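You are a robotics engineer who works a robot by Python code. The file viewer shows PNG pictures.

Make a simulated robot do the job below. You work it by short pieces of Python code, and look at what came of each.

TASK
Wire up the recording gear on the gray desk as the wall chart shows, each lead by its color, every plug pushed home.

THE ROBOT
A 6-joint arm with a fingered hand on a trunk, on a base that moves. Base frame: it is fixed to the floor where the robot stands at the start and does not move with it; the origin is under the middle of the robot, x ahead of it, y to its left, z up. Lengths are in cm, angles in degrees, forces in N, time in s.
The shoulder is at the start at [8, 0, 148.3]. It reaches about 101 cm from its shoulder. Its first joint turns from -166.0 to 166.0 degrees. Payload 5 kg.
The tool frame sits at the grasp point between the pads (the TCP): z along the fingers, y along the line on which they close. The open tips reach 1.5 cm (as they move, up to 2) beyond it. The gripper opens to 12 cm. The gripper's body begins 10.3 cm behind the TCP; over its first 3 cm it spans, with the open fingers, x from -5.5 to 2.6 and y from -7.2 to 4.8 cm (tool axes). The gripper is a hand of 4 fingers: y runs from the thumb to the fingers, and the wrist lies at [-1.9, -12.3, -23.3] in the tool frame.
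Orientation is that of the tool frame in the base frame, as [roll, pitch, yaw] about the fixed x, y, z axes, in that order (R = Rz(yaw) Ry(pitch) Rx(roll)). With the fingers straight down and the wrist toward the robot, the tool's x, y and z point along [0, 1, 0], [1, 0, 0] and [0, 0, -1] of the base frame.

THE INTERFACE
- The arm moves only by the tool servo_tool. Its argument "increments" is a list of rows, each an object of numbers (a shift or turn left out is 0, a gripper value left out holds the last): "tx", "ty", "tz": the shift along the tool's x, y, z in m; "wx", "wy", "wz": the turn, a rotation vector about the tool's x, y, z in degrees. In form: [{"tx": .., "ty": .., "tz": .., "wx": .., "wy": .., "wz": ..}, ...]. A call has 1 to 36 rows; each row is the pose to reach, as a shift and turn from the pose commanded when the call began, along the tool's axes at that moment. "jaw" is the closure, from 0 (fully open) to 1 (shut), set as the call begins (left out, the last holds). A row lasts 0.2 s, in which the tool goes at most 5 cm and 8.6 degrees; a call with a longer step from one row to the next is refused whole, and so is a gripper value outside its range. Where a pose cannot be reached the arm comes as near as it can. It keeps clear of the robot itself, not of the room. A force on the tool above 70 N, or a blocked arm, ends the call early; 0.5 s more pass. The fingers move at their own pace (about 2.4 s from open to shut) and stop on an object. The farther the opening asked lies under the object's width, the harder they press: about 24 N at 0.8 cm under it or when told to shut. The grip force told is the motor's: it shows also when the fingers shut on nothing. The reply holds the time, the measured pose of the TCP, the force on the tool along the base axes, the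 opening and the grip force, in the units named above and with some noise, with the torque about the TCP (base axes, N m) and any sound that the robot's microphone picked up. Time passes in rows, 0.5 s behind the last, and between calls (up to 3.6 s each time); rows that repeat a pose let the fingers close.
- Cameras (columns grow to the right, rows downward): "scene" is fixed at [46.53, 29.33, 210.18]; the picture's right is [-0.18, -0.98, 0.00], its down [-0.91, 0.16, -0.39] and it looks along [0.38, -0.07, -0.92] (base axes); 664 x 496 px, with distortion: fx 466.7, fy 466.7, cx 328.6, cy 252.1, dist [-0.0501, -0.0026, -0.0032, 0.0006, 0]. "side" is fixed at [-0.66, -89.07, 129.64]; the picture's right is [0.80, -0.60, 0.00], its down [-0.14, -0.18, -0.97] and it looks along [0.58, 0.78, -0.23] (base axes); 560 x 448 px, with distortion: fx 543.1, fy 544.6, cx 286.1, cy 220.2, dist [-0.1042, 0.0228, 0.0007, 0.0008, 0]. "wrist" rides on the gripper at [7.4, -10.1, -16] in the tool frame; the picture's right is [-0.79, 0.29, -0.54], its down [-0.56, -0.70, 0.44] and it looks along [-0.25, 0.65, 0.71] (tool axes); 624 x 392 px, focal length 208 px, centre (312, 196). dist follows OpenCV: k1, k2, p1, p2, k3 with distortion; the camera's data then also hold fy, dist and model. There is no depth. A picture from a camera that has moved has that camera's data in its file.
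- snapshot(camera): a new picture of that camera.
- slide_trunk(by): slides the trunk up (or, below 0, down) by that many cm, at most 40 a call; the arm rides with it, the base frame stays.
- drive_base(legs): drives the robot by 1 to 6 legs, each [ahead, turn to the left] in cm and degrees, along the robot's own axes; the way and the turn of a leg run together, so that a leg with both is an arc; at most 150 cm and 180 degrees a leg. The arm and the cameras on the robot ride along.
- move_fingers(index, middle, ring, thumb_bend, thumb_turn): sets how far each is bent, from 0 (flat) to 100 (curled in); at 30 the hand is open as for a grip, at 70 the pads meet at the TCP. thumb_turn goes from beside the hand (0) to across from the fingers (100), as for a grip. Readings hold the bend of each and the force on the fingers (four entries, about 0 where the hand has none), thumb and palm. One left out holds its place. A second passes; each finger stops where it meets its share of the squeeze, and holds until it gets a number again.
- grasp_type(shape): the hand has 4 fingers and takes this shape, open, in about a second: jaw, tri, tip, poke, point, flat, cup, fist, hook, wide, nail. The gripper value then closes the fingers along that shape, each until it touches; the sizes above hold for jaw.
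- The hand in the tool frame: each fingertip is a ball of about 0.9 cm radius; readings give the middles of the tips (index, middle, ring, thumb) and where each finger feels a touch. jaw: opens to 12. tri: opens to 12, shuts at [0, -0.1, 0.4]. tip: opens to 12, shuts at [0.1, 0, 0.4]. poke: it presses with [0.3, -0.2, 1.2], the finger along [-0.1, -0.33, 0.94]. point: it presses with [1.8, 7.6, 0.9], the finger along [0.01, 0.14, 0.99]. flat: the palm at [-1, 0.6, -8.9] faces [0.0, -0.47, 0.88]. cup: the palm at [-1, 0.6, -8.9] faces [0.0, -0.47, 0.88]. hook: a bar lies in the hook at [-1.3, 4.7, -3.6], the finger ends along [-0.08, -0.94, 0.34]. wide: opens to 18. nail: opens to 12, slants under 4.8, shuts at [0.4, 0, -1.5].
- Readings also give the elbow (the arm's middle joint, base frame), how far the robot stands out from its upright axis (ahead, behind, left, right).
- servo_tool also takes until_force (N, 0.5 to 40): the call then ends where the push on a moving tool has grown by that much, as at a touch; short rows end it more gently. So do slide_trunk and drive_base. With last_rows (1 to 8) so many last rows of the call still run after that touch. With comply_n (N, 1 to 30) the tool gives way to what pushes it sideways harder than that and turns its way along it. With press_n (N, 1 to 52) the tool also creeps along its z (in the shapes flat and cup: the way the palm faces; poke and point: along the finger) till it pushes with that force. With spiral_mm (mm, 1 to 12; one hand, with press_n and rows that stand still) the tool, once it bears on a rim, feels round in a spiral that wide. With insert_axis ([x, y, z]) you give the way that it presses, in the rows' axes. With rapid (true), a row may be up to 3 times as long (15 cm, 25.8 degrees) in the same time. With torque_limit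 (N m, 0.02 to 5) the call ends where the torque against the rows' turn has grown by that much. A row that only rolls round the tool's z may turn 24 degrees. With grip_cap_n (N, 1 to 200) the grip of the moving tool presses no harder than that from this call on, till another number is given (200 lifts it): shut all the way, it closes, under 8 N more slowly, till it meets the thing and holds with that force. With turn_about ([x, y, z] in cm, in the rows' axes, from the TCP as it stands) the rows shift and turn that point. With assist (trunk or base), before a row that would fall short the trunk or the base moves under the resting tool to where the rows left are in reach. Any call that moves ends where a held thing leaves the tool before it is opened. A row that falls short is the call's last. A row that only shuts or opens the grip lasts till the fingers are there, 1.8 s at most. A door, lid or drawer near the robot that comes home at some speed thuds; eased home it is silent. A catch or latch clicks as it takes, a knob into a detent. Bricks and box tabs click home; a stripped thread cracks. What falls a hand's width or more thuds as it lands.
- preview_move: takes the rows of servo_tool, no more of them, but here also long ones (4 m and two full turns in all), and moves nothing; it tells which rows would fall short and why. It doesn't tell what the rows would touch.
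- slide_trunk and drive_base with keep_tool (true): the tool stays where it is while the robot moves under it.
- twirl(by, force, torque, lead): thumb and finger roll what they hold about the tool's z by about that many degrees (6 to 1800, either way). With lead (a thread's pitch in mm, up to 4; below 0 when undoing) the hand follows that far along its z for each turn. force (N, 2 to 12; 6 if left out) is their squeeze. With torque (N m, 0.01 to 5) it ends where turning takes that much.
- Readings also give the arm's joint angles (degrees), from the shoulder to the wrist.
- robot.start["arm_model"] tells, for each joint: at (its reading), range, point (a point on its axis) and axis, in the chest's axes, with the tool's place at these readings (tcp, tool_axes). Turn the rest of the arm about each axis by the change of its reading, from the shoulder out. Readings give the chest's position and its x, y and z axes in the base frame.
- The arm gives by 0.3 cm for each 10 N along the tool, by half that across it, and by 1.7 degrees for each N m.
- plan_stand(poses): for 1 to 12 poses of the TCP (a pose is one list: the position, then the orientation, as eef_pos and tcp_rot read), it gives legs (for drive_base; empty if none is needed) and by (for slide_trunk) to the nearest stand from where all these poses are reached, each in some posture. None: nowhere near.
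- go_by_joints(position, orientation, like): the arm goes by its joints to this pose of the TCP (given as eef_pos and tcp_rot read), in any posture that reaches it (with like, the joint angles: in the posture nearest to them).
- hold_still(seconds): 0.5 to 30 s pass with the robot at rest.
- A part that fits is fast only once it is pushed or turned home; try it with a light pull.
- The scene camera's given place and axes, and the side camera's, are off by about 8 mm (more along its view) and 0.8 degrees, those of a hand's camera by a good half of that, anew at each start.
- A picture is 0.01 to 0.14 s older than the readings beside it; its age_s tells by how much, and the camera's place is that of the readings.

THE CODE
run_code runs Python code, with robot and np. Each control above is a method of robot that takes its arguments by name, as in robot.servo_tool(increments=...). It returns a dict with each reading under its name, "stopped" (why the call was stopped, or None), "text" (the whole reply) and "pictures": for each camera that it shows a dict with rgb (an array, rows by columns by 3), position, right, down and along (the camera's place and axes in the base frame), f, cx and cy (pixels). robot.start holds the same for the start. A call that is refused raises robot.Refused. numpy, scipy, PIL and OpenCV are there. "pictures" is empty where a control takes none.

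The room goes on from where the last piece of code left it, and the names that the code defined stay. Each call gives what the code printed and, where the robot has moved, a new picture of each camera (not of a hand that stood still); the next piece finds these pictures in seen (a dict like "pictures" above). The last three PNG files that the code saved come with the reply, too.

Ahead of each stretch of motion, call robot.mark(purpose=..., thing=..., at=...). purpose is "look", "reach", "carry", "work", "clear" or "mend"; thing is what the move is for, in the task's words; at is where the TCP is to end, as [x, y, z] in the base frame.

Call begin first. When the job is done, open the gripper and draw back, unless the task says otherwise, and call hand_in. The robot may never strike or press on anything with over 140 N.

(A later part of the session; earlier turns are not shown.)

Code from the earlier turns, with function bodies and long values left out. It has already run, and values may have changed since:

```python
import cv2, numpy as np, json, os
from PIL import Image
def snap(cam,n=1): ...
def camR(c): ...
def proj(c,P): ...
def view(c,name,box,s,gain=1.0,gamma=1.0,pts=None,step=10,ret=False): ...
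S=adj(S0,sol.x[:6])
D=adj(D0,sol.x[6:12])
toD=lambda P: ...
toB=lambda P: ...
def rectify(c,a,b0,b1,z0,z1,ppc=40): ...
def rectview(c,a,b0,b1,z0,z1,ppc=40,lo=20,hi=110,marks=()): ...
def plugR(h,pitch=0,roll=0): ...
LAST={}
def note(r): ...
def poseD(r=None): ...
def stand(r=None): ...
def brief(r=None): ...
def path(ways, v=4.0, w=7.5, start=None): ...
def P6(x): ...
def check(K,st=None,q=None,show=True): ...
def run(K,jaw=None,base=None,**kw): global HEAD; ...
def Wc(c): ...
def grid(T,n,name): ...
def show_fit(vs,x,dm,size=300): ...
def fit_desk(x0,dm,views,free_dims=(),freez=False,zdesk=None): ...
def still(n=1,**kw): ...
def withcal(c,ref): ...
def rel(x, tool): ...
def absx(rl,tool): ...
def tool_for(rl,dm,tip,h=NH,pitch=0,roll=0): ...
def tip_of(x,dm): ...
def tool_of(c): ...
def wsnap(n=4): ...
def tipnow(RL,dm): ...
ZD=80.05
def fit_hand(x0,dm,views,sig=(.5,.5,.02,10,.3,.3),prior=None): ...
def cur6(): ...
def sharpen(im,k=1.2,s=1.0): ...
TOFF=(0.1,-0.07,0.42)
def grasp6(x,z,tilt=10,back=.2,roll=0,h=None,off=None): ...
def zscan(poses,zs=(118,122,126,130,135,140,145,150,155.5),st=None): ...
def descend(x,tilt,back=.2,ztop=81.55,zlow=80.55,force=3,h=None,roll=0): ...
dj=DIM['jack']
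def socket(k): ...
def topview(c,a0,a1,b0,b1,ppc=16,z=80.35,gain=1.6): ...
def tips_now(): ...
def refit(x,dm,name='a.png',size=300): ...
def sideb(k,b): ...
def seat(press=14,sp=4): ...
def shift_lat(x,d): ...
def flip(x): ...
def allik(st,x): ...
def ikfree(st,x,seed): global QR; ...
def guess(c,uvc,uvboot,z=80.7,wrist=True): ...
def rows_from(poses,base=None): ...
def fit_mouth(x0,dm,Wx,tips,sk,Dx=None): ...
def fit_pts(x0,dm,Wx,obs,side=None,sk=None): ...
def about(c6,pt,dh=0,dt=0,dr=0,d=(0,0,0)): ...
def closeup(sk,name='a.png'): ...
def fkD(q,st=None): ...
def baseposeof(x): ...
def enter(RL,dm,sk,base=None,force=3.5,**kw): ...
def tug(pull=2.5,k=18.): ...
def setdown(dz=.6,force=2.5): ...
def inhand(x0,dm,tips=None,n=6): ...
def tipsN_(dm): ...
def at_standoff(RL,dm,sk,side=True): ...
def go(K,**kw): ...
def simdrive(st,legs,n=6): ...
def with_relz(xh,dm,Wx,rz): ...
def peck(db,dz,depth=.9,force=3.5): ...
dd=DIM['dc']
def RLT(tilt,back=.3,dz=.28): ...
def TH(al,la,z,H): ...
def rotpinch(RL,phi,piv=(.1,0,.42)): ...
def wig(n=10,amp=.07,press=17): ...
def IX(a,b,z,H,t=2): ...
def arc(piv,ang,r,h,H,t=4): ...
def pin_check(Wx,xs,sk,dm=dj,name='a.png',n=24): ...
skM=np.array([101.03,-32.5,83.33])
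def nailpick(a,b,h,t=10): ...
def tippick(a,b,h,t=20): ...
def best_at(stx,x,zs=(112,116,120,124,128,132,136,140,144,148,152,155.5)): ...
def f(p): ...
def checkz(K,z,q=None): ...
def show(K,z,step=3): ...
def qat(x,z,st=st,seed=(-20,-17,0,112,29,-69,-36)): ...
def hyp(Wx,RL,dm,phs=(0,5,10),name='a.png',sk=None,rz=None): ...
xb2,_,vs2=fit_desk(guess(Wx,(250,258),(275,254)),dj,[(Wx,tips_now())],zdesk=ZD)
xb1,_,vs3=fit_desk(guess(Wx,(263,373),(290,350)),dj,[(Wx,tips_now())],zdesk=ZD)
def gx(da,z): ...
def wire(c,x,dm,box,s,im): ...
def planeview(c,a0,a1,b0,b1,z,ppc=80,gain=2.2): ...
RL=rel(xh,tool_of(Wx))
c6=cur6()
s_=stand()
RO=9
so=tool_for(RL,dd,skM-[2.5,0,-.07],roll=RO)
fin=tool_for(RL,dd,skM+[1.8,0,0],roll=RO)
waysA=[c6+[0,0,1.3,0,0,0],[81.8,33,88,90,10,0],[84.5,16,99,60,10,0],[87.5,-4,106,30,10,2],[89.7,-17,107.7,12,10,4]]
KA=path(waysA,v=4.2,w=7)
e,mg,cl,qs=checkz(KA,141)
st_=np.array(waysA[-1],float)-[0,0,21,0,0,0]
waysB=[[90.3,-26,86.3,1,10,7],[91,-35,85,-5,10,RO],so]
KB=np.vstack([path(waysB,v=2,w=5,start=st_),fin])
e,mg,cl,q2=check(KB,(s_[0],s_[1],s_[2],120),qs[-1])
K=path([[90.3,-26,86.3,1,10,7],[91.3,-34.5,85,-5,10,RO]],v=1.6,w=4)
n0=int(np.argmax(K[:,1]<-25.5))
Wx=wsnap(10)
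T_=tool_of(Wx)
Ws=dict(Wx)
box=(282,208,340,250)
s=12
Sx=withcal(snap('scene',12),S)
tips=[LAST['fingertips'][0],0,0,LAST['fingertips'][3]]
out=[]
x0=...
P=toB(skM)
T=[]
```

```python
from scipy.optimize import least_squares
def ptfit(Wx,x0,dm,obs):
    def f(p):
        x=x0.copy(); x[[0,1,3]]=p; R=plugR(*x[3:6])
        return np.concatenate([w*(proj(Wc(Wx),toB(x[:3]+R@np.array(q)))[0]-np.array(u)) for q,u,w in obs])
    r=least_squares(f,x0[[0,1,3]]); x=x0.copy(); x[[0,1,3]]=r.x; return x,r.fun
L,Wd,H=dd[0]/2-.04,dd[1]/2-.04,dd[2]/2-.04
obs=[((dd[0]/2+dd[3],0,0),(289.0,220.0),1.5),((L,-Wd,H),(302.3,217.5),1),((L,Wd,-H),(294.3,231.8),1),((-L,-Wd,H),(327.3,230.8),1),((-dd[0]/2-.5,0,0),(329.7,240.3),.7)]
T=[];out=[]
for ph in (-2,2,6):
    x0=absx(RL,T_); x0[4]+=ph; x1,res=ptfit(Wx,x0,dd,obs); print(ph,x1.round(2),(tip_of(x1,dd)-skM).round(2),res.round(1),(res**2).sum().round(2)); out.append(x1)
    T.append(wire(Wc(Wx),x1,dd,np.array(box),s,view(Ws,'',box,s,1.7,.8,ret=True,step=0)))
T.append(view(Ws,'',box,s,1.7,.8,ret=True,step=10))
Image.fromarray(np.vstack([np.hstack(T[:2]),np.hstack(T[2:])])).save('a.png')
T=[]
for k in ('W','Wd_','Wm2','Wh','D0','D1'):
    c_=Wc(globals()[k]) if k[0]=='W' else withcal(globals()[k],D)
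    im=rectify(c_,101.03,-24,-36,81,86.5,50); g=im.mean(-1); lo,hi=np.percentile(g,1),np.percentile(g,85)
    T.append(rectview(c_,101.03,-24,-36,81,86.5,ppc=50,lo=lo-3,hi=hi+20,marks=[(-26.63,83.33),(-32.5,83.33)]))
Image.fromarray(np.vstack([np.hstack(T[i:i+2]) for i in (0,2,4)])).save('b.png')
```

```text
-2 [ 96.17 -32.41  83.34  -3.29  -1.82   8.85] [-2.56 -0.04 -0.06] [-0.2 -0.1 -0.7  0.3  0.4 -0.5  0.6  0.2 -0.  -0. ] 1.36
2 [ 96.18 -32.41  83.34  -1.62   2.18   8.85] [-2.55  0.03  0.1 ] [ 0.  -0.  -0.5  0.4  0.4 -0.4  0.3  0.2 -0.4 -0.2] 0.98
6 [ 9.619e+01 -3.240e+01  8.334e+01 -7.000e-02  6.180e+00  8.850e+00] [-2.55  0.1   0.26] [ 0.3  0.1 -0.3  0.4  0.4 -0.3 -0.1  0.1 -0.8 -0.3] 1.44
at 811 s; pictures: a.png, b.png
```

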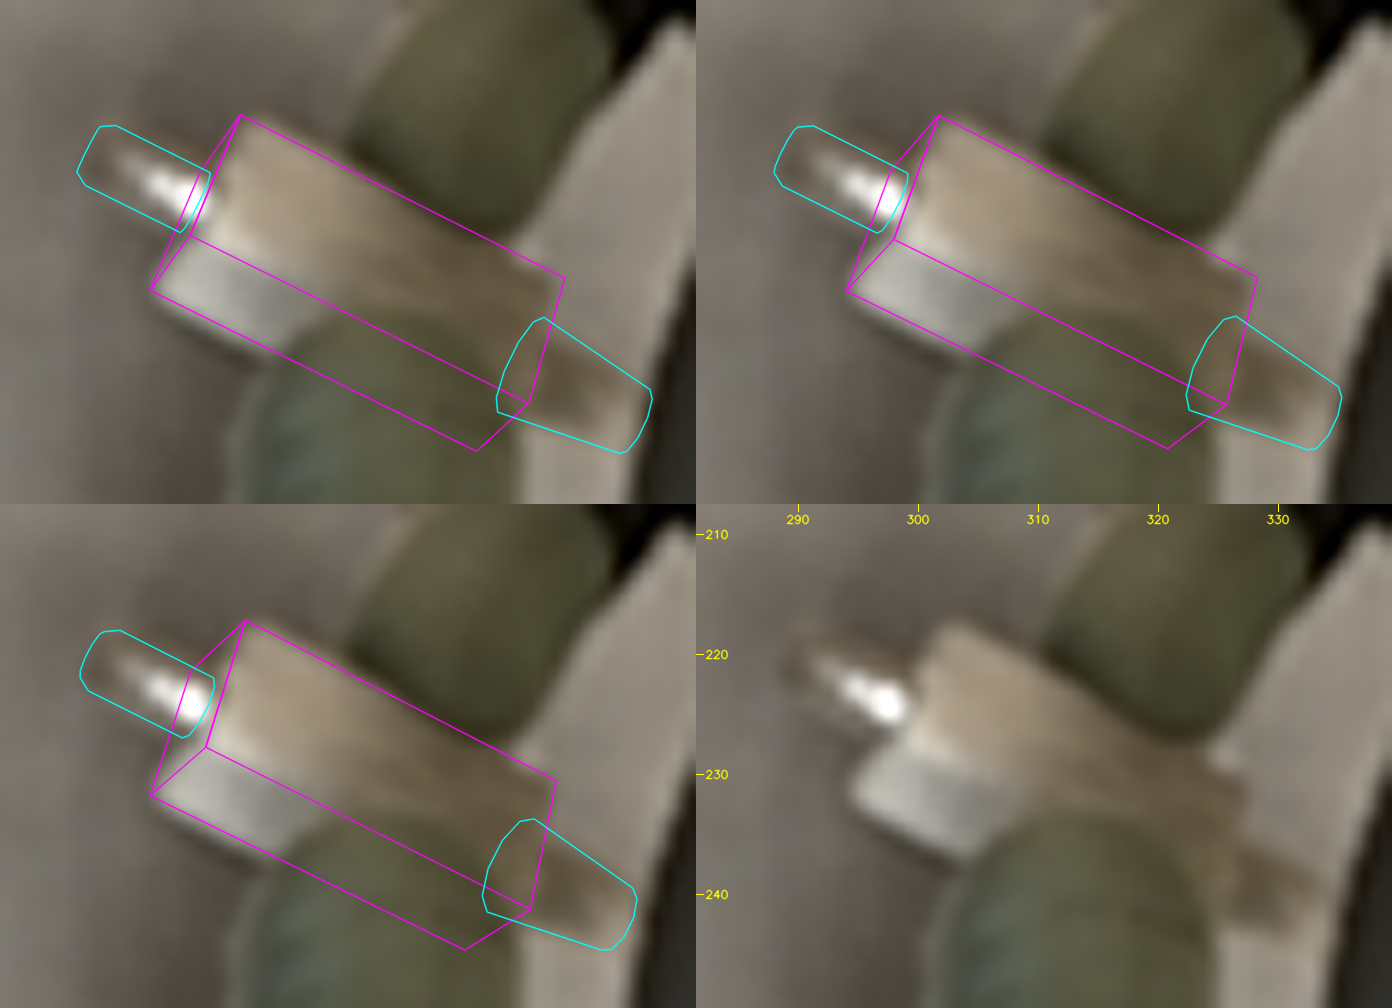

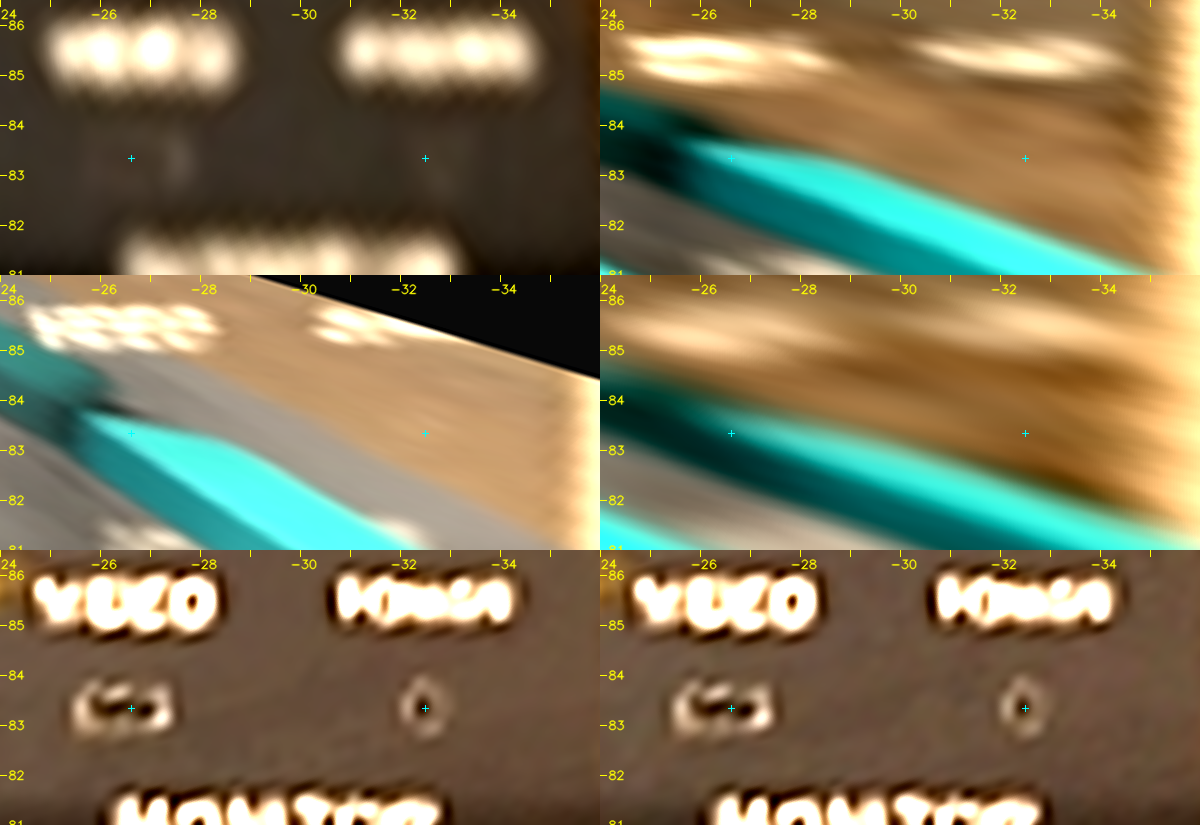

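```python
RL=rel(out[1],T_); sk=np.array([101.03,-32.6,83.42])
robot.mark(purpose='work',thing='white plug into monitor POWER',at=toB(tool_for(RL,dd,sk+[.9,0,0],roll=RO)[:3]).round(1).tolist())
enter(RL,dd,sk,base=T_,roll=RO)
Wx=wsnap(10); T_=tool_of(Wx); print((tip_of(absx(RL,T_),dd)-sk).round(2))
Image.fromarray(planeview(Wc(Wx),94.5,101.5,-35,-24,83.8,ppc=90,gain=2.2)).save('b.png')
```

```text
rows 15 maxerr 0.0 margins [141.  59.  31. 142.  29. 107.] clear 2.1 qend [ 21.  65.  33. -22. -78.  65.]
t=814.0 p=[ 98.56 -32.72  82.17] htr=[-2.2  7.5  9. ] F=[-1.9 -0.8 -0.4] T=[0.   0.   0.01] w=0.54 g=22.9 ff=[20.3, 0.1, 0.0, 0.1, 20.7, 0.1] tips=[0.63, 1.0, -1.57],[0.18, -1.41, -1.69] q=[ 22.  63.  36. -21. -79.  64.] stop=stopped in row 14: the force on the tool changed by as much as was asked; the commanded pose now lies on the row's line, as far along as the tool got
   > touch: [[0.32, 0.39, -1.15], -, -, [0.07, -0.82, -1.16]]
   > joints allow a turn about the tool's z of: [0.0, -90.0]
   > stops so far: 1
   > stopped in row 14: the force on the tool changed by as much as was asked; the commanded pose now lies on the row's line, as far along as the tool got
tip-sk [ 0.32 -0.06 -0.13]
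[ 0.23 -0.02 -0.17]
at 814 s; pictures: scene, wrist, side, b.png
```

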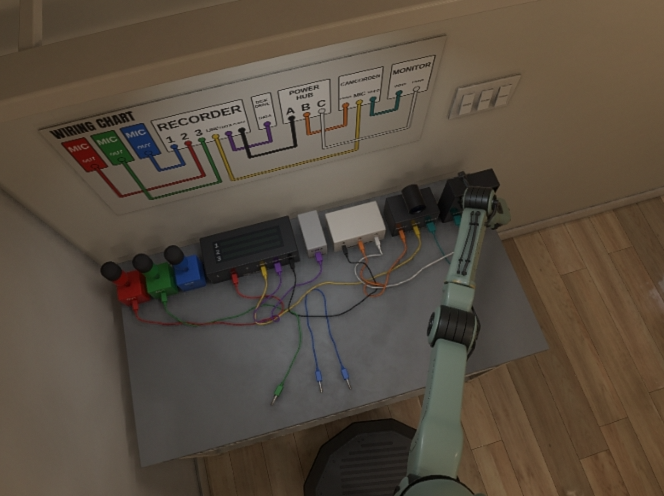

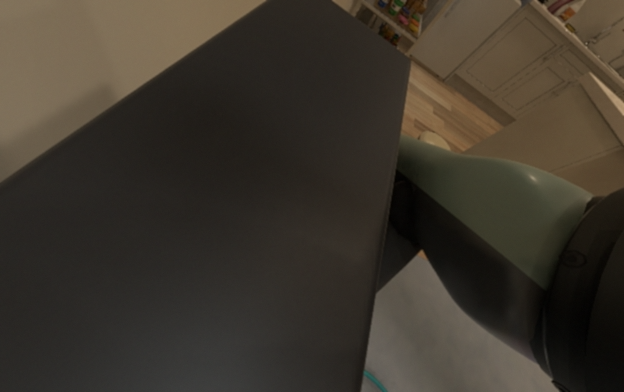

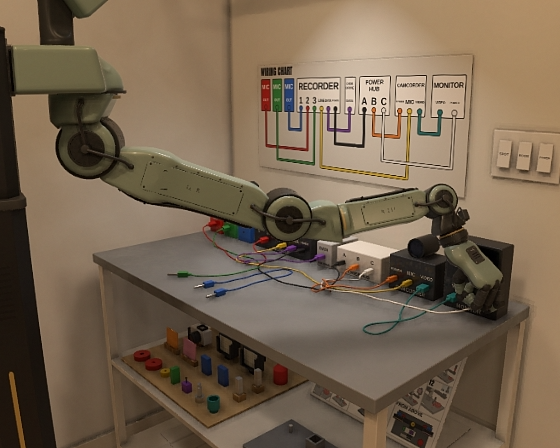

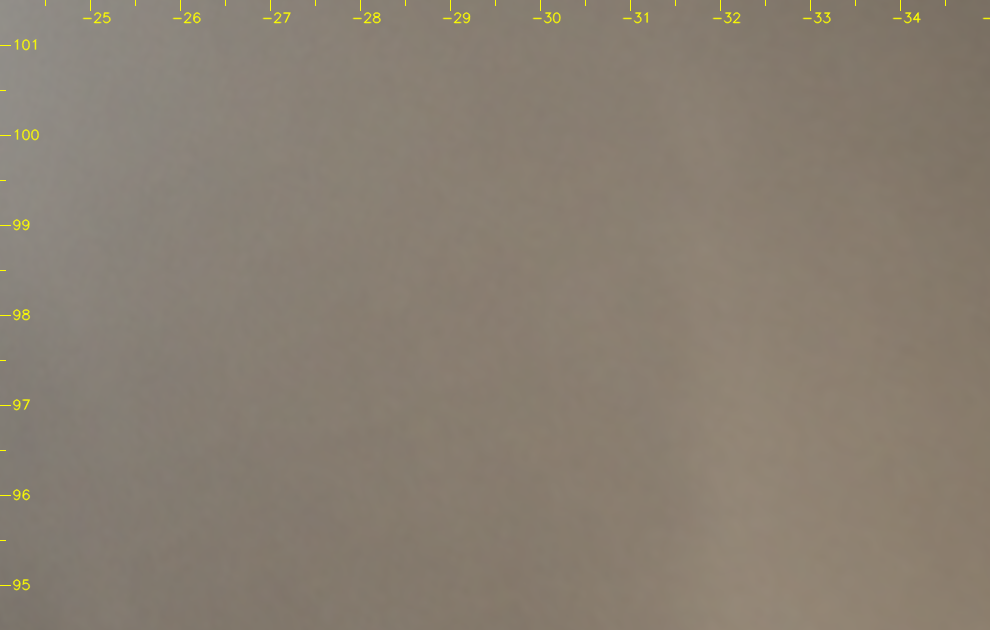

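```python
c6=cur6(); tp=tipnow(RL,dd); p,R=poseD(); tl=R.T@(tp-p)
K=[]
for f in (.5,1):
    x=c6.copy(); x[4]+=2.5*f; Rn=P6(x)[1]; x[:3]=tp-Rn@tl; K.append(x)
print(np.round(K,2)); run(np.array(K))
r=wig(10,.07,17); print((tipnow(RL,dd)-sk).round(2))
Dx=withcal(snap('side',12),D); view(Dx,'a.png',(420,220,520,325),9,2.2,.7,step=20)
```

```text
[[ 98.58 -32.71  82.11  -2.17   8.74   9.02]
 [ 98.61 -32.7   82.05  -2.17   9.99   9.02]]
t=814.7 p=[ 98.69 -32.61  82.02] htr=[-2.4  9.8  9. ] F=[-1.3  0.2 -0.3] T=[-0.01 -0.02  0.01] w=0.54 g=23.7 ff=[20.9, 0.0, 0.1, 0.0, 21.4, 0.1] tips=[0.63, 1.0, -1.57],[0.27, -1.48, -1.72] q=[ 22.  60.  41. -20. -80.  64.] stop=None
   > touch: [[0.3, 0.35, -1.13], -, -, [0.09, -0.89, -1.17]]
   > joints allow a turn about the tool's z of: [10.0, -90.0]
   > stops so far: 1
t=817.1 p=[ 99.44 -32.77  82.19] htr=[-2.5  9.8  9. ] F=[-13.9   3.2   2. ] T=[-0.03 -0.19  0.  ] w=0.55 g=24.2 ff=[19.4, 0.0, 0.0, 0.1, 23.8, 0.1] tips=[0.5, 0.93, -1.49],[0.12, -1.47, -1.71] q=[ 22.  63.  34. -21. -77.  66.] stop=None
   > touch: [[0.16, 0.36, -1.09], -, -, [0.1, -0.88, -1.22]]
   > joints allow a turn about the tool's z of: [0.0, -90.0]
   > heard: snap
   > stops so far: 1
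[ 1.15 -0.15  0.  ]
at 817 s; pictures: scene, wrist, side, a.png
```

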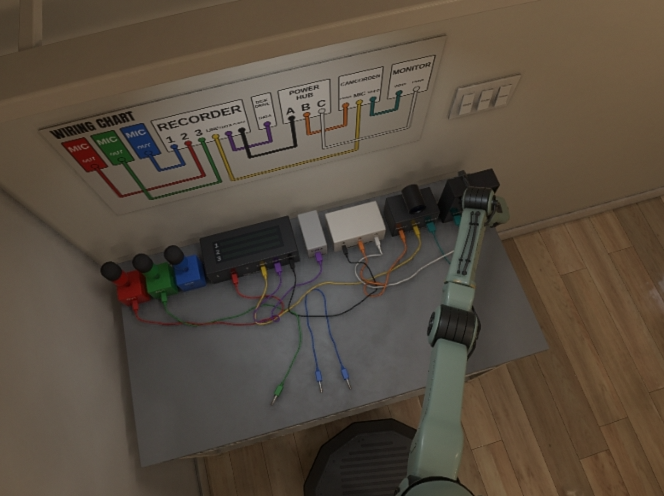

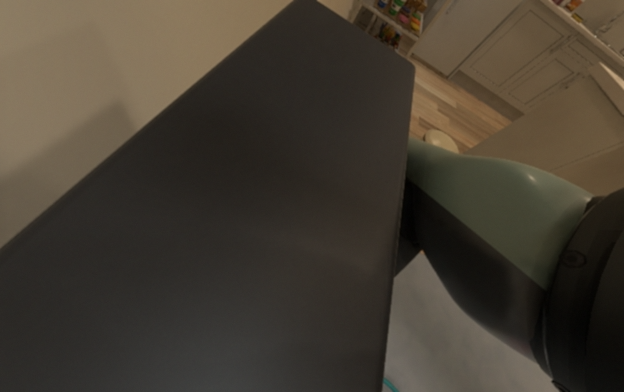

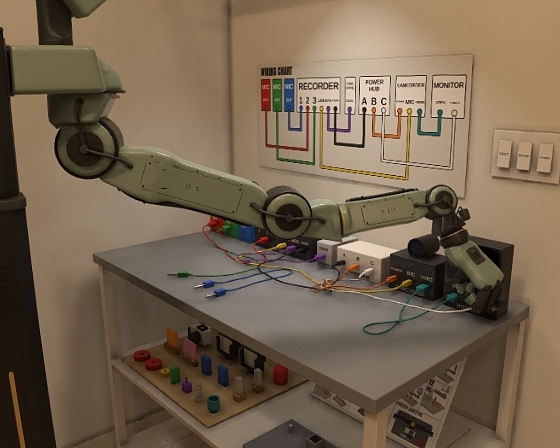

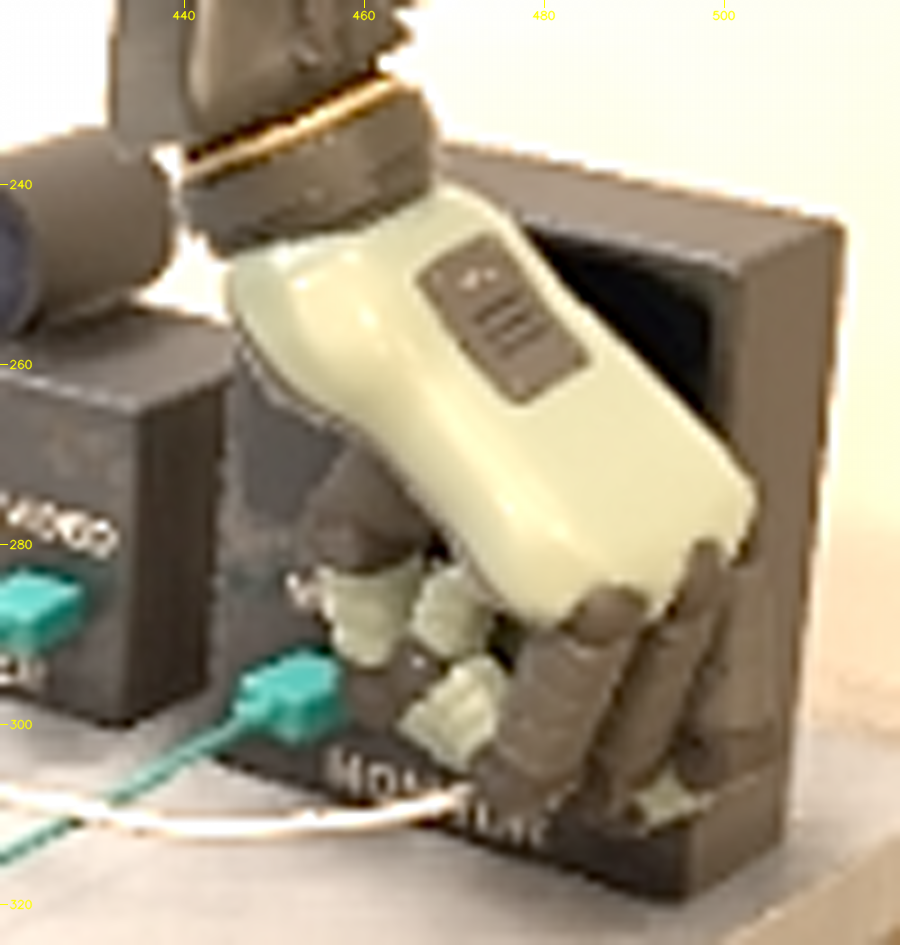

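```python
robot.mark(purpose='work',thing='white plug in monitor POWER: light pull',at=toB(cur6()[:3]-[.9,0,0]).round(1).tolist())
tug(3.0,17.); print((tipnow(RL,dd)-sk).round(2))
Sx=withcal(snap('scene',24),S)
Image.fromarray(topview(Sx,56,104,8,68,ppc=18,gain=1.7)).save('b.png')
xg2,_,vs=fit_desk(np.array([65.6,37.8,80.68,141,0,0.]),dj,[(Sx,None)],zdesk=ZD); print(xg2.round(2))
xb2,_,v2=fit_desk(np.r_[xb2[:2],80.68,177,0,0],dj,[(Sx,None)],zdesk=ZD); xb1,_,v1=fit_desk(np.r_[xb1[:2],80.68,xb1[3],0,0],dj,[(Sx,None)],zdesk=ZD); print(xb2.round(2),xb1.round(2))
grid(show_fit(vs,xg2,dj,300)+show_fit(v2,xb2,dj,300)+show_fit(v1,xb1,dj,300),3,'a.png')
R20=RLT(20)
zscan([('g2',tippick(xg2[0],xg2[1],xg2[3])),('b2',tippick(xb2[0],xb2[1],xb2[3])),('b1',tippick(xb1[0],xb1[1],xb1[3]))]+[(f'{k} r{ro}',tool_for(R20,dj,socket(k)+[3.7,0,0],roll=ro)) for k,ro in (('rec3',0),('rec3',8),('rec1',0),('rec1',10),('micB',10),('micB',18))],zs=(120,124,128,132,136,140,144,148,152,155.5))
```

```text
t=818.0 p=[ 99.21 -32.56  82.17] htr=[-2.1  9.9  8.9] F=[ 3.8  3.5 -0.5] T=[-0.05  0.01  0.07] w=0.51 g=23.7 ff=[19.0, 0.1, 0.1, 0.1, 22.1, 0.1] tips=[0.5, 0.93, -1.49],[0.42, -1.52, -1.68] q=[ 22.  61.  39. -20. -79.  64.] stop=None
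   > touch: [[0.28, 0.43, -1.29], -, -, [0.33, -0.87, -1.21]]
   > joints allow a turn about the tool's z of: [10.0, -90.0]
   > stops so far: 1
[ 0.92  0.09 -0.01]
[ 65.68  37.74  80.68 139.47   0.     0.  ]
[ 66.51  26.32  80.68 175.15   0.     0.  ] [  65.16   19.21   80.68 -175.04    0.      0.  ]
g2 120:5/5 124:8/8 128:12/11 132:17/13 136:22/13 140:28/13 144:35/13 148:42/13 152:50/13 155.5:54/13
b2 120:-- 124:-- 128:-- 132:-- 136:-- 140:3/13 144:8/13 148:13/13 152:19/13 155.5:24/13
b1 120:-- 124:-- 128:-- 132:-- 136:-- 140:-- 144:-- 148:4/13 152:10/13 155.5:16/13
rec3 r0 120:6/2 124:9/2 128:14/2 132:19/2 136:17/2 140:-- 144:-- 148:-- 152:-- 155.5:--
rec3 r8 120:5/5 124:9/5 128:13/5 132:19/5 136:24/5 140:21/5 144:-- 148:-- 152:-- 155.5:--
rec1 r0 120:12/1 124:4/1 128:-- 132:-- 136:-- 140:-- 144:-- 148:-- 152:-- 155.5:--
rec1 r10 120:9/2 124:14/2 128:19/2 132:13/2 136:-- 140:-- 144:-- 148:-- 152:-- 155.5:--
micB r10 120:-- 124:-- 128:-- 132:-- 136:-- 140:-- 144:-- 148:-- 152:-- 155.5:--
micB r18 120:19/2 124:9/2 128:-- 132:-- 136:-- 140:-- 144:-- 148:-- 152:-- 155.5:--
at 818 s; pictures: scene, wrist, side, b.png, a.png
```

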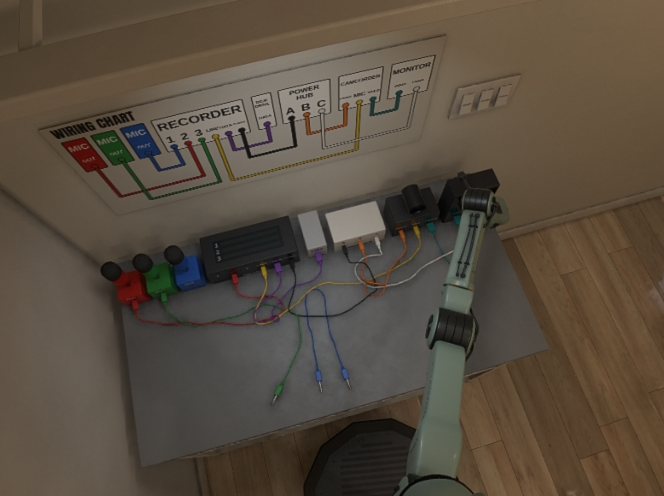

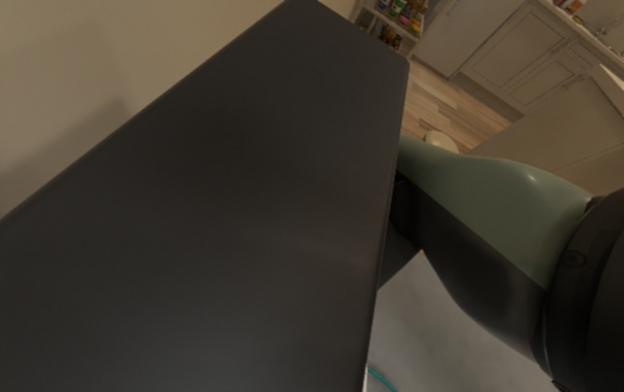

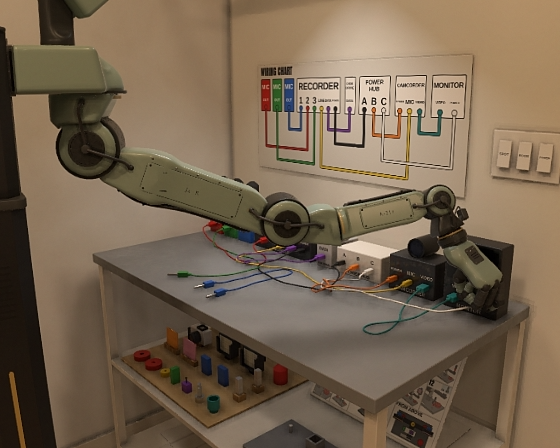

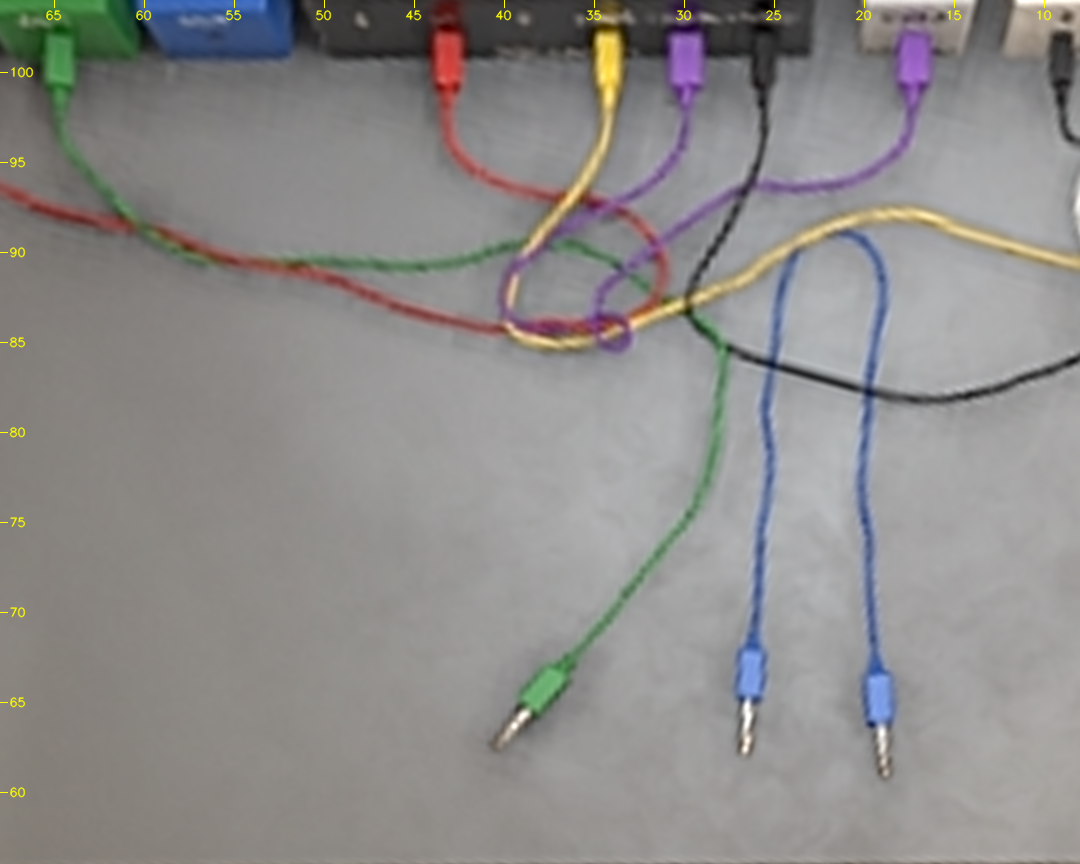

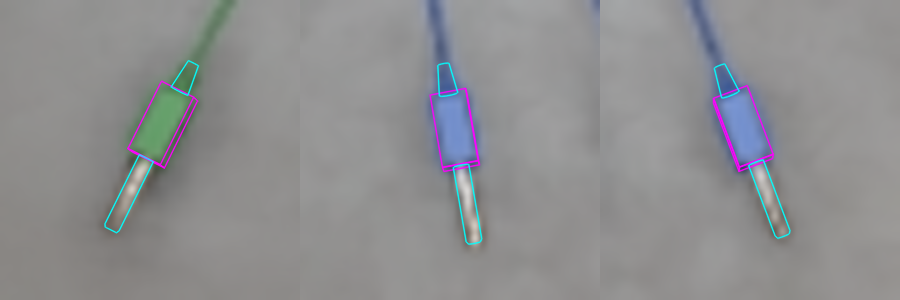

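```python
c6=cur6()
robot.mark(purpose='clear',thing='white plug in monitor POWER',at=toB(np.array([93,-30,87])).round(1).tolist())
w1=[c6+[-1.5,0,1.3,0,0,0],[95,-31.5,86,0,10,8],[92.5,-29,87.5,4,11,6]]
K=path(w1,v=3,w=6); show(K,120)
hov=grasp6(xg2,83.2,20,back=1.0,off=TOFF); s0=np.array(w1[-1],float)+[0,0,16,0,0,0]
ways=[[88,-10,101,32,13,3],[80,15,95,85,16,0],[71.5,31,88,126,19,0],hov]
K2=path(ways,v=4.6,w=8,start=s0); e,mg,cl,qs=checkz(K2,136,check(K,show=False)[3][-1]); print(qs[:,1].min(),qs[:,5].min(),qs[:,3].max())
if e<.05 and cl>2 and qs[:,1].min()>-12:
    run(np.array([c6+[.15,.04,0,0,0,0]]*3),jaw=.82)
    go(path(w1,v=3,w=6))
    robot.mark(purpose='reach',thing='green plug',at=toB(hov[:3]).round(1).tolist())
    brief(note(robot.slide_trunk(by=136-stand()[3])))
    brief(note(robot.grasp_type(shape='tip')))
    go(path(ways,v=4.6,w=8),jaw=.78)
    xg2,Wx=refit(xg2,dj,name='b.png',size=400)
    Dx=withcal(snap('side',12),D); view(Dx,'a.png',(310,230,520,340),6,2.0,.75,step=20)
```

```text
rows 5 maxerr 0.0 margins [141.  65.  43. 144.  18. 109.] clear 2.9 qend [ 23.  47.  77. -19. -97.  50.]
   J2min 47.0 J4 45.0 77.0 J6 -97.0
rows 20 maxerr 0.0 margins [142.  62.  18. 128.  12. 124.] clear 12.9 qend [-22.  -4. 117.  36. -90. -23.]
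-3.72333453823787 -102.91392667893847 128.72385176709358
t=819.1 p=[ 99.06 -32.84  82.18] htr=[-2.3  9.7  9. ] F=[-0.3  0.3 -0.5] T=[ 0.02 -0.04  0.03] w=2.2 g=0.1 ff=[0.0, 0.0, 0.1, 0.1, 0.0, 0.1] tips=[0.43, 1.89, -1.58],[0.41, -2.38, -1.58] q=[ 22.  62.  38. -20. -78.  64.] stop=None
   > mean force: [0.27, 1.16, 0.25]
   > joints allow a turn about the tool's z of: [10.0, -90.0]
   > stops so far: 1
rows 5 maxerr 0.0 margins [141.  65.  42. 144.  18. 109.] clear 3.0 qend [ 22.  47.  77. -19. -97.  51.]
t=820.6 p=[ 92.85 -28.91  87.39] htr=[ 4.  11.5  5.7] F=[-0.2 -0.7  0.7] T=[-0.02 -0.02  0.  ] w=2.25 g=0.0 ff=[0.1, 0.1, 0.0, 0.0, 0.0, 0.0] tips=[0.44, 2.05, -1.53],[0.26, -2.05, -1.65] q=[ 22.  47.  77. -19. -96.  51.] stop=None
   > joints allow a turn about the tool's z of: [50.0, -130.0]
   > stops so far: 1
t=823.0 p=[ 92.73 -29.02 102.93] htr=[ 4.  11.3  5.9] F=[-0.5 -0.2 -0.2] T=[0.   0.02 0.  ] w=2.25 g=0.0 ff=[0.0, 0.0, 0.1, 0.1, 0.0, 0.0] tips=[0.44, 2.05, -1.53],[0.26, -2.05, -1.65] q=[ 22.  47.  77. -19. -96.  51.] stop=None
   > stops so far: 1
t=823.9 p=[ 92.74 -28.9  103.  ] htr=[ 4.  11.3  5.9] F=[-0.1 -0.5  0.4] T=[ 0.01 -0.01  0.02] w=10.96 g=0.0 ff=[0.0, 0.0, 0.0, 0.0, 0.0, 0.1] tips=[0.1, 6.69, 0.36],[0.05, -6.86, 0.32] q=[ 22.  47.  77. -19. -96.  51.] stop=None
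   > stops so far: 1
rows 20 maxerr 0.0 margins [142.  63.  18. 128.  12. 123.] clear 12.9 qend [-22.  -3. 117.  36. -91. -23.]
t=829.0 p=[66.87 37.07 83.68] htr=[139.3  19.7   0.2] F=[ 0.6  0.1 -0.8] T=[ 0.    0.01 -0.04] w=2.48 g=0.0 ff=[0.1, 0.0, 0.1, 0.1, 0.0, 0.0] tips=[0.06, 2.15, 0.43],[-0.1, -2.31, 0.37] q=[-22.  -3. 117.  35. -91. -23.] stop=None
   > joints allow a turn about the tool's z of: [80.0, -60.0]
   > stops so far: 1
refit [ 65.72  37.83  80.68 138.38   0.     0.  ] moved [ 0.04  0.1  -1.09]
at 829 s; pictures: scene, wrist, side, b.png, a.png
```

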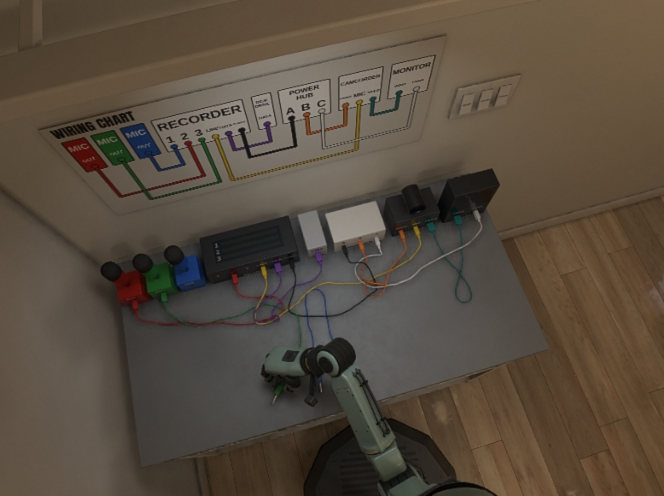

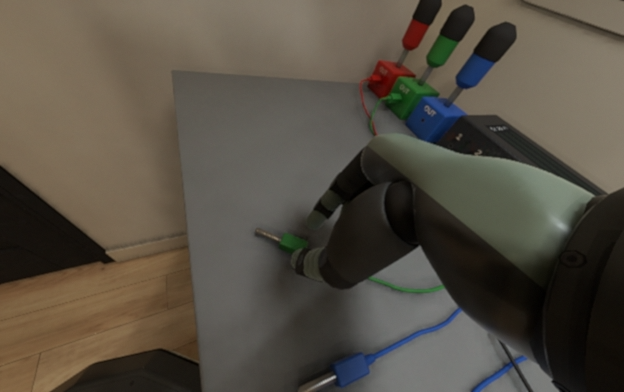

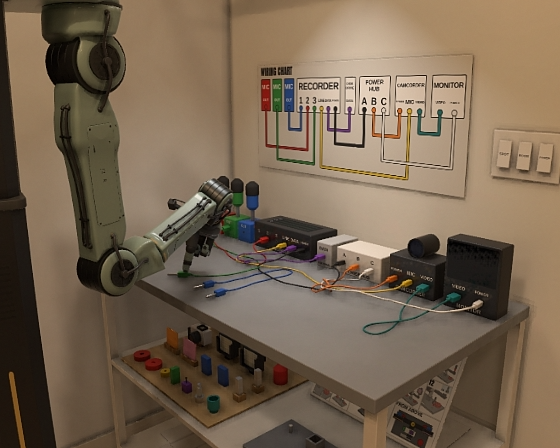

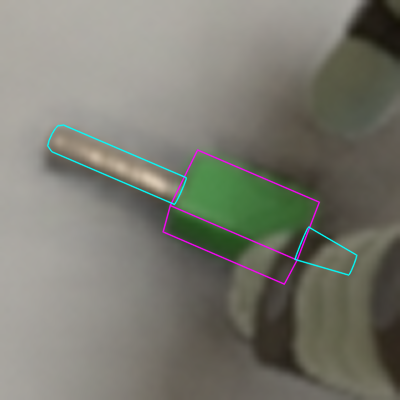

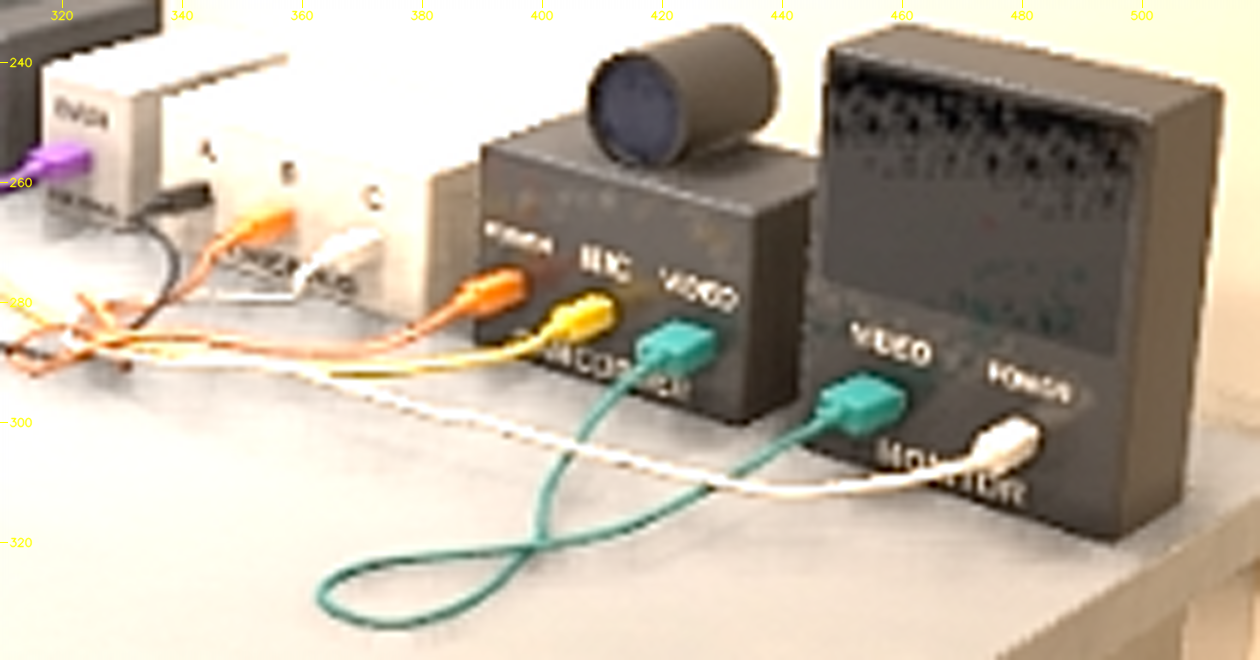

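```python
descend(xg2,20,back=.3,ztop=81.75,zlow=80.75)
still(3,jaw=1.0,press_n=3,grip_cap_n=200)
xh,Wx,vs=inhand(xg2,dj); RL=rel(xh,tool_of(Wx)); print(xh.round(2),RL[0].round(2))
grid(show_fit(vs,xh,dj,400),1,'a.png')
sk3=socket('rec3'); c6=cur6()
for RO in (4,8):
    so=tool_for(RL,dj,sk3+[-1.5,0,.2],roll=RO); fin=tool_for(RL,dj,sk3+[3.7,0,0],roll=RO); print(so.round(2))
    ways=[c6+[0,0,1.3,0,0,0],[70,36.5,87,132,20,0],[78,35,93,105,20,0],[85,35.5,93.5,58,20,2],[89.5,37.5,88.5,15,20,RO],so]
    K=np.vstack([path(ways,v=3.6,w=7.2),fin]); show(K,136)
```

```text
t=831.4 p=[65.89 37.48 81.64] htr=[ 1.382e+02  2.010e+01 -1.000e-01] F=[-0.4 -0.5 -0.1] T=[-0.   -0.01  0.01] w=2.5 g=0.3 ff=[0.0, 0.0, 0.0, 0.1, 0.2, 0.0] tips=[0.06, 2.15, 0.43],[-0.1, -2.31, 0.37] q=[-23.  -6. 115.  35. -86. -23.] stop=stopped in row 10: the force on the tool changed by as much as was asked; the commanded pose now lies on the row's line, as far along as the tool got
   > touch: [-, -, -, [-0.77, -2.48, 1.56]]
   > joints allow a turn about the tool's z of: [90.0, -70.0]
   > stops so far: 1
   > stopped in row 10: the force on the tool changed by as much as was asked; the commanded pose now lies on the row's line, as far along as the tool got
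t=833.6 p=[65.91 37.48 81.59] htr=[138.2  20.1   0. ] F=[-0.6 -0.6  2.7] T=[-0.06  0.09  0.  ] w=1.01 g=23.1 ff=[21.0, 0.0, 0.0, 0.0, 24.4, 0.0] tips=[0.4, 1.31, 0.43],[0.0, -1.41, 0.33] q=[-23.  -6. 115.  35. -86. -23.] stop=None
   > mean force: [-0.4, -0.76, 3.1]
   > touch: [[0.23, 0.72, 0.49], -, -, [0.02, -0.88, 0.48]]
   > joints allow a turn about the tool's z of: [90.0, -70.0]
   > stops so far: 1
[ 65.52  37.7   80.68 144.75   0.     0.  ] [ 0.1  -0.11  0.97]
[94.59 38.22 84.4  -6.12 19.71  3.97]
rows 24 maxerr 0.0 margins [119.  61.  22. 125.  11.  33.] clear 3.9 qend [-42.  56.  24. -37. -88. 139.]
   J2min -5.0 J4 24.0 123.0 J6 -104.0
[94.59 38.16 84.39 -6.16 19.26  7.94]
rows 24 maxerr 0.0 margins [120.  61.  24. 129.  11.  37.] clear 5.3 qend [-40.  51.  34. -34. -91. 135.]
   J2min -5.0 J4 34.0 123.0 J6 -104.0
at 834 s; pictures: scene, wrist, side, a.png
```

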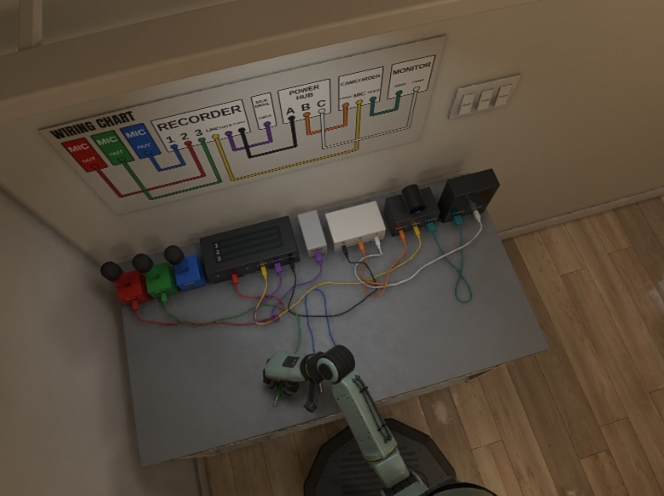

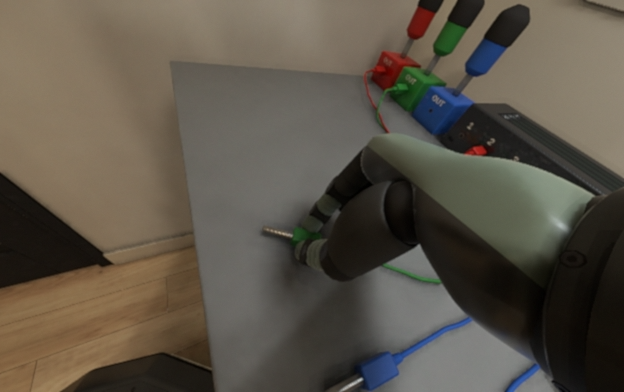

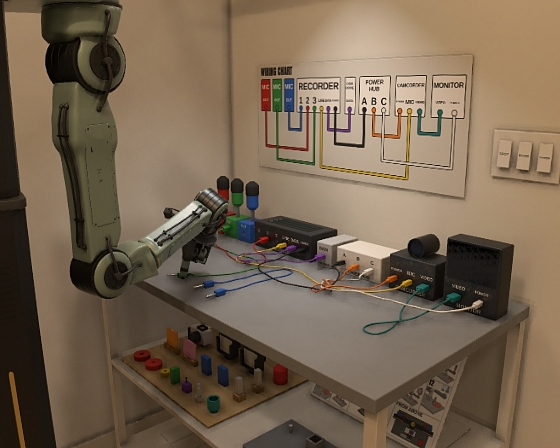

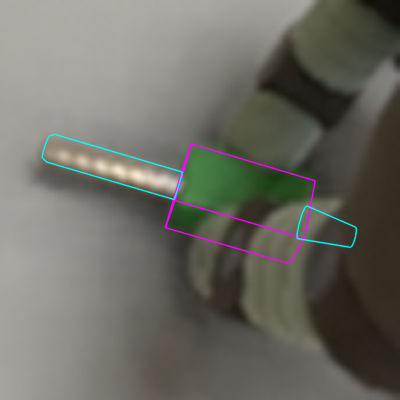

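```python
RO=8; so=tool_for(RL,dj,sk3+[-1.6,0,.2],roll=RO)
ways=[c6+[0,0,1.3,0,0,0],[70,36.5,87,132,20,0],[78,35,93,105,20,0],[85,35.5,93.5,58,20,2],[89.5,37.5,88.7,15,20,RO],so]
robot.mark(purpose='carry',thing='green plug to recorder input 3',at=toB(so[:3]).round(1).tolist())
go(path(ways,v=3.6,w=7.2))
Wx=wsnap(10); xs_=hyp(Wx,RL,dj,(-4,0,4),sk=sk3)
Image.fromarray(planeview(Wc(Wx),92,102,32,46,83.35,ppc=70,gain=1.8)).save('b.png')
pin_check(Wx,xs_,sk3,dj,name='c.png')
```

```text
rows 23 maxerr 0.0 margins [120.  61.  24. 129.  11.  41.] clear 7.6 qend [ -43.   40.   57.  -34. -101.  131.]
t=838.8 p=[94.45 38.3  84.19] htr=[-5.9 19.2  7.9] F=[ 0.1 -0.4  0.2] T=[0.   0.02 0.01] w=1.01 g=12.8 ff=[21.0, 0.1, 0.0, 0.0, 21.0, 0.1] tips=[0.39, 1.17, 0.5],[0.42, -1.59, 0.28] q=[ -43.   40.   57.  -34. -101.  131.] stop=None
   > touch: [[0.3, 0.68, 0.49], -, -, [0.37, -0.78, 0.29]]
   > joints allow a turn about the tool's z of: [40.0, -290.0]
   > stops so far: 1
-4 [ 95.12  38.43  83.33 -10.2   -3.88   8.02] tip-sk [-1.47 -0.69 -0.29] 1379
0 [95.15 38.42 83.33 -7.98  0.11  8.04] tip-sk [-1.41 -0.54  0.01] 1362
4 [95.2  38.42 83.33 -6.02  4.11  8.04] tip-sk [-1.35 -0.4   0.3 ] 1362
socket px [247.83 220.69]
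side px [275.88 241.64] [array([273.8, 243.8]), array([273.7, 242.8]), array([273.5, 241.7])]
at 839 s; pictures: scene, wrist, side, a.png, b.png, c.png
```

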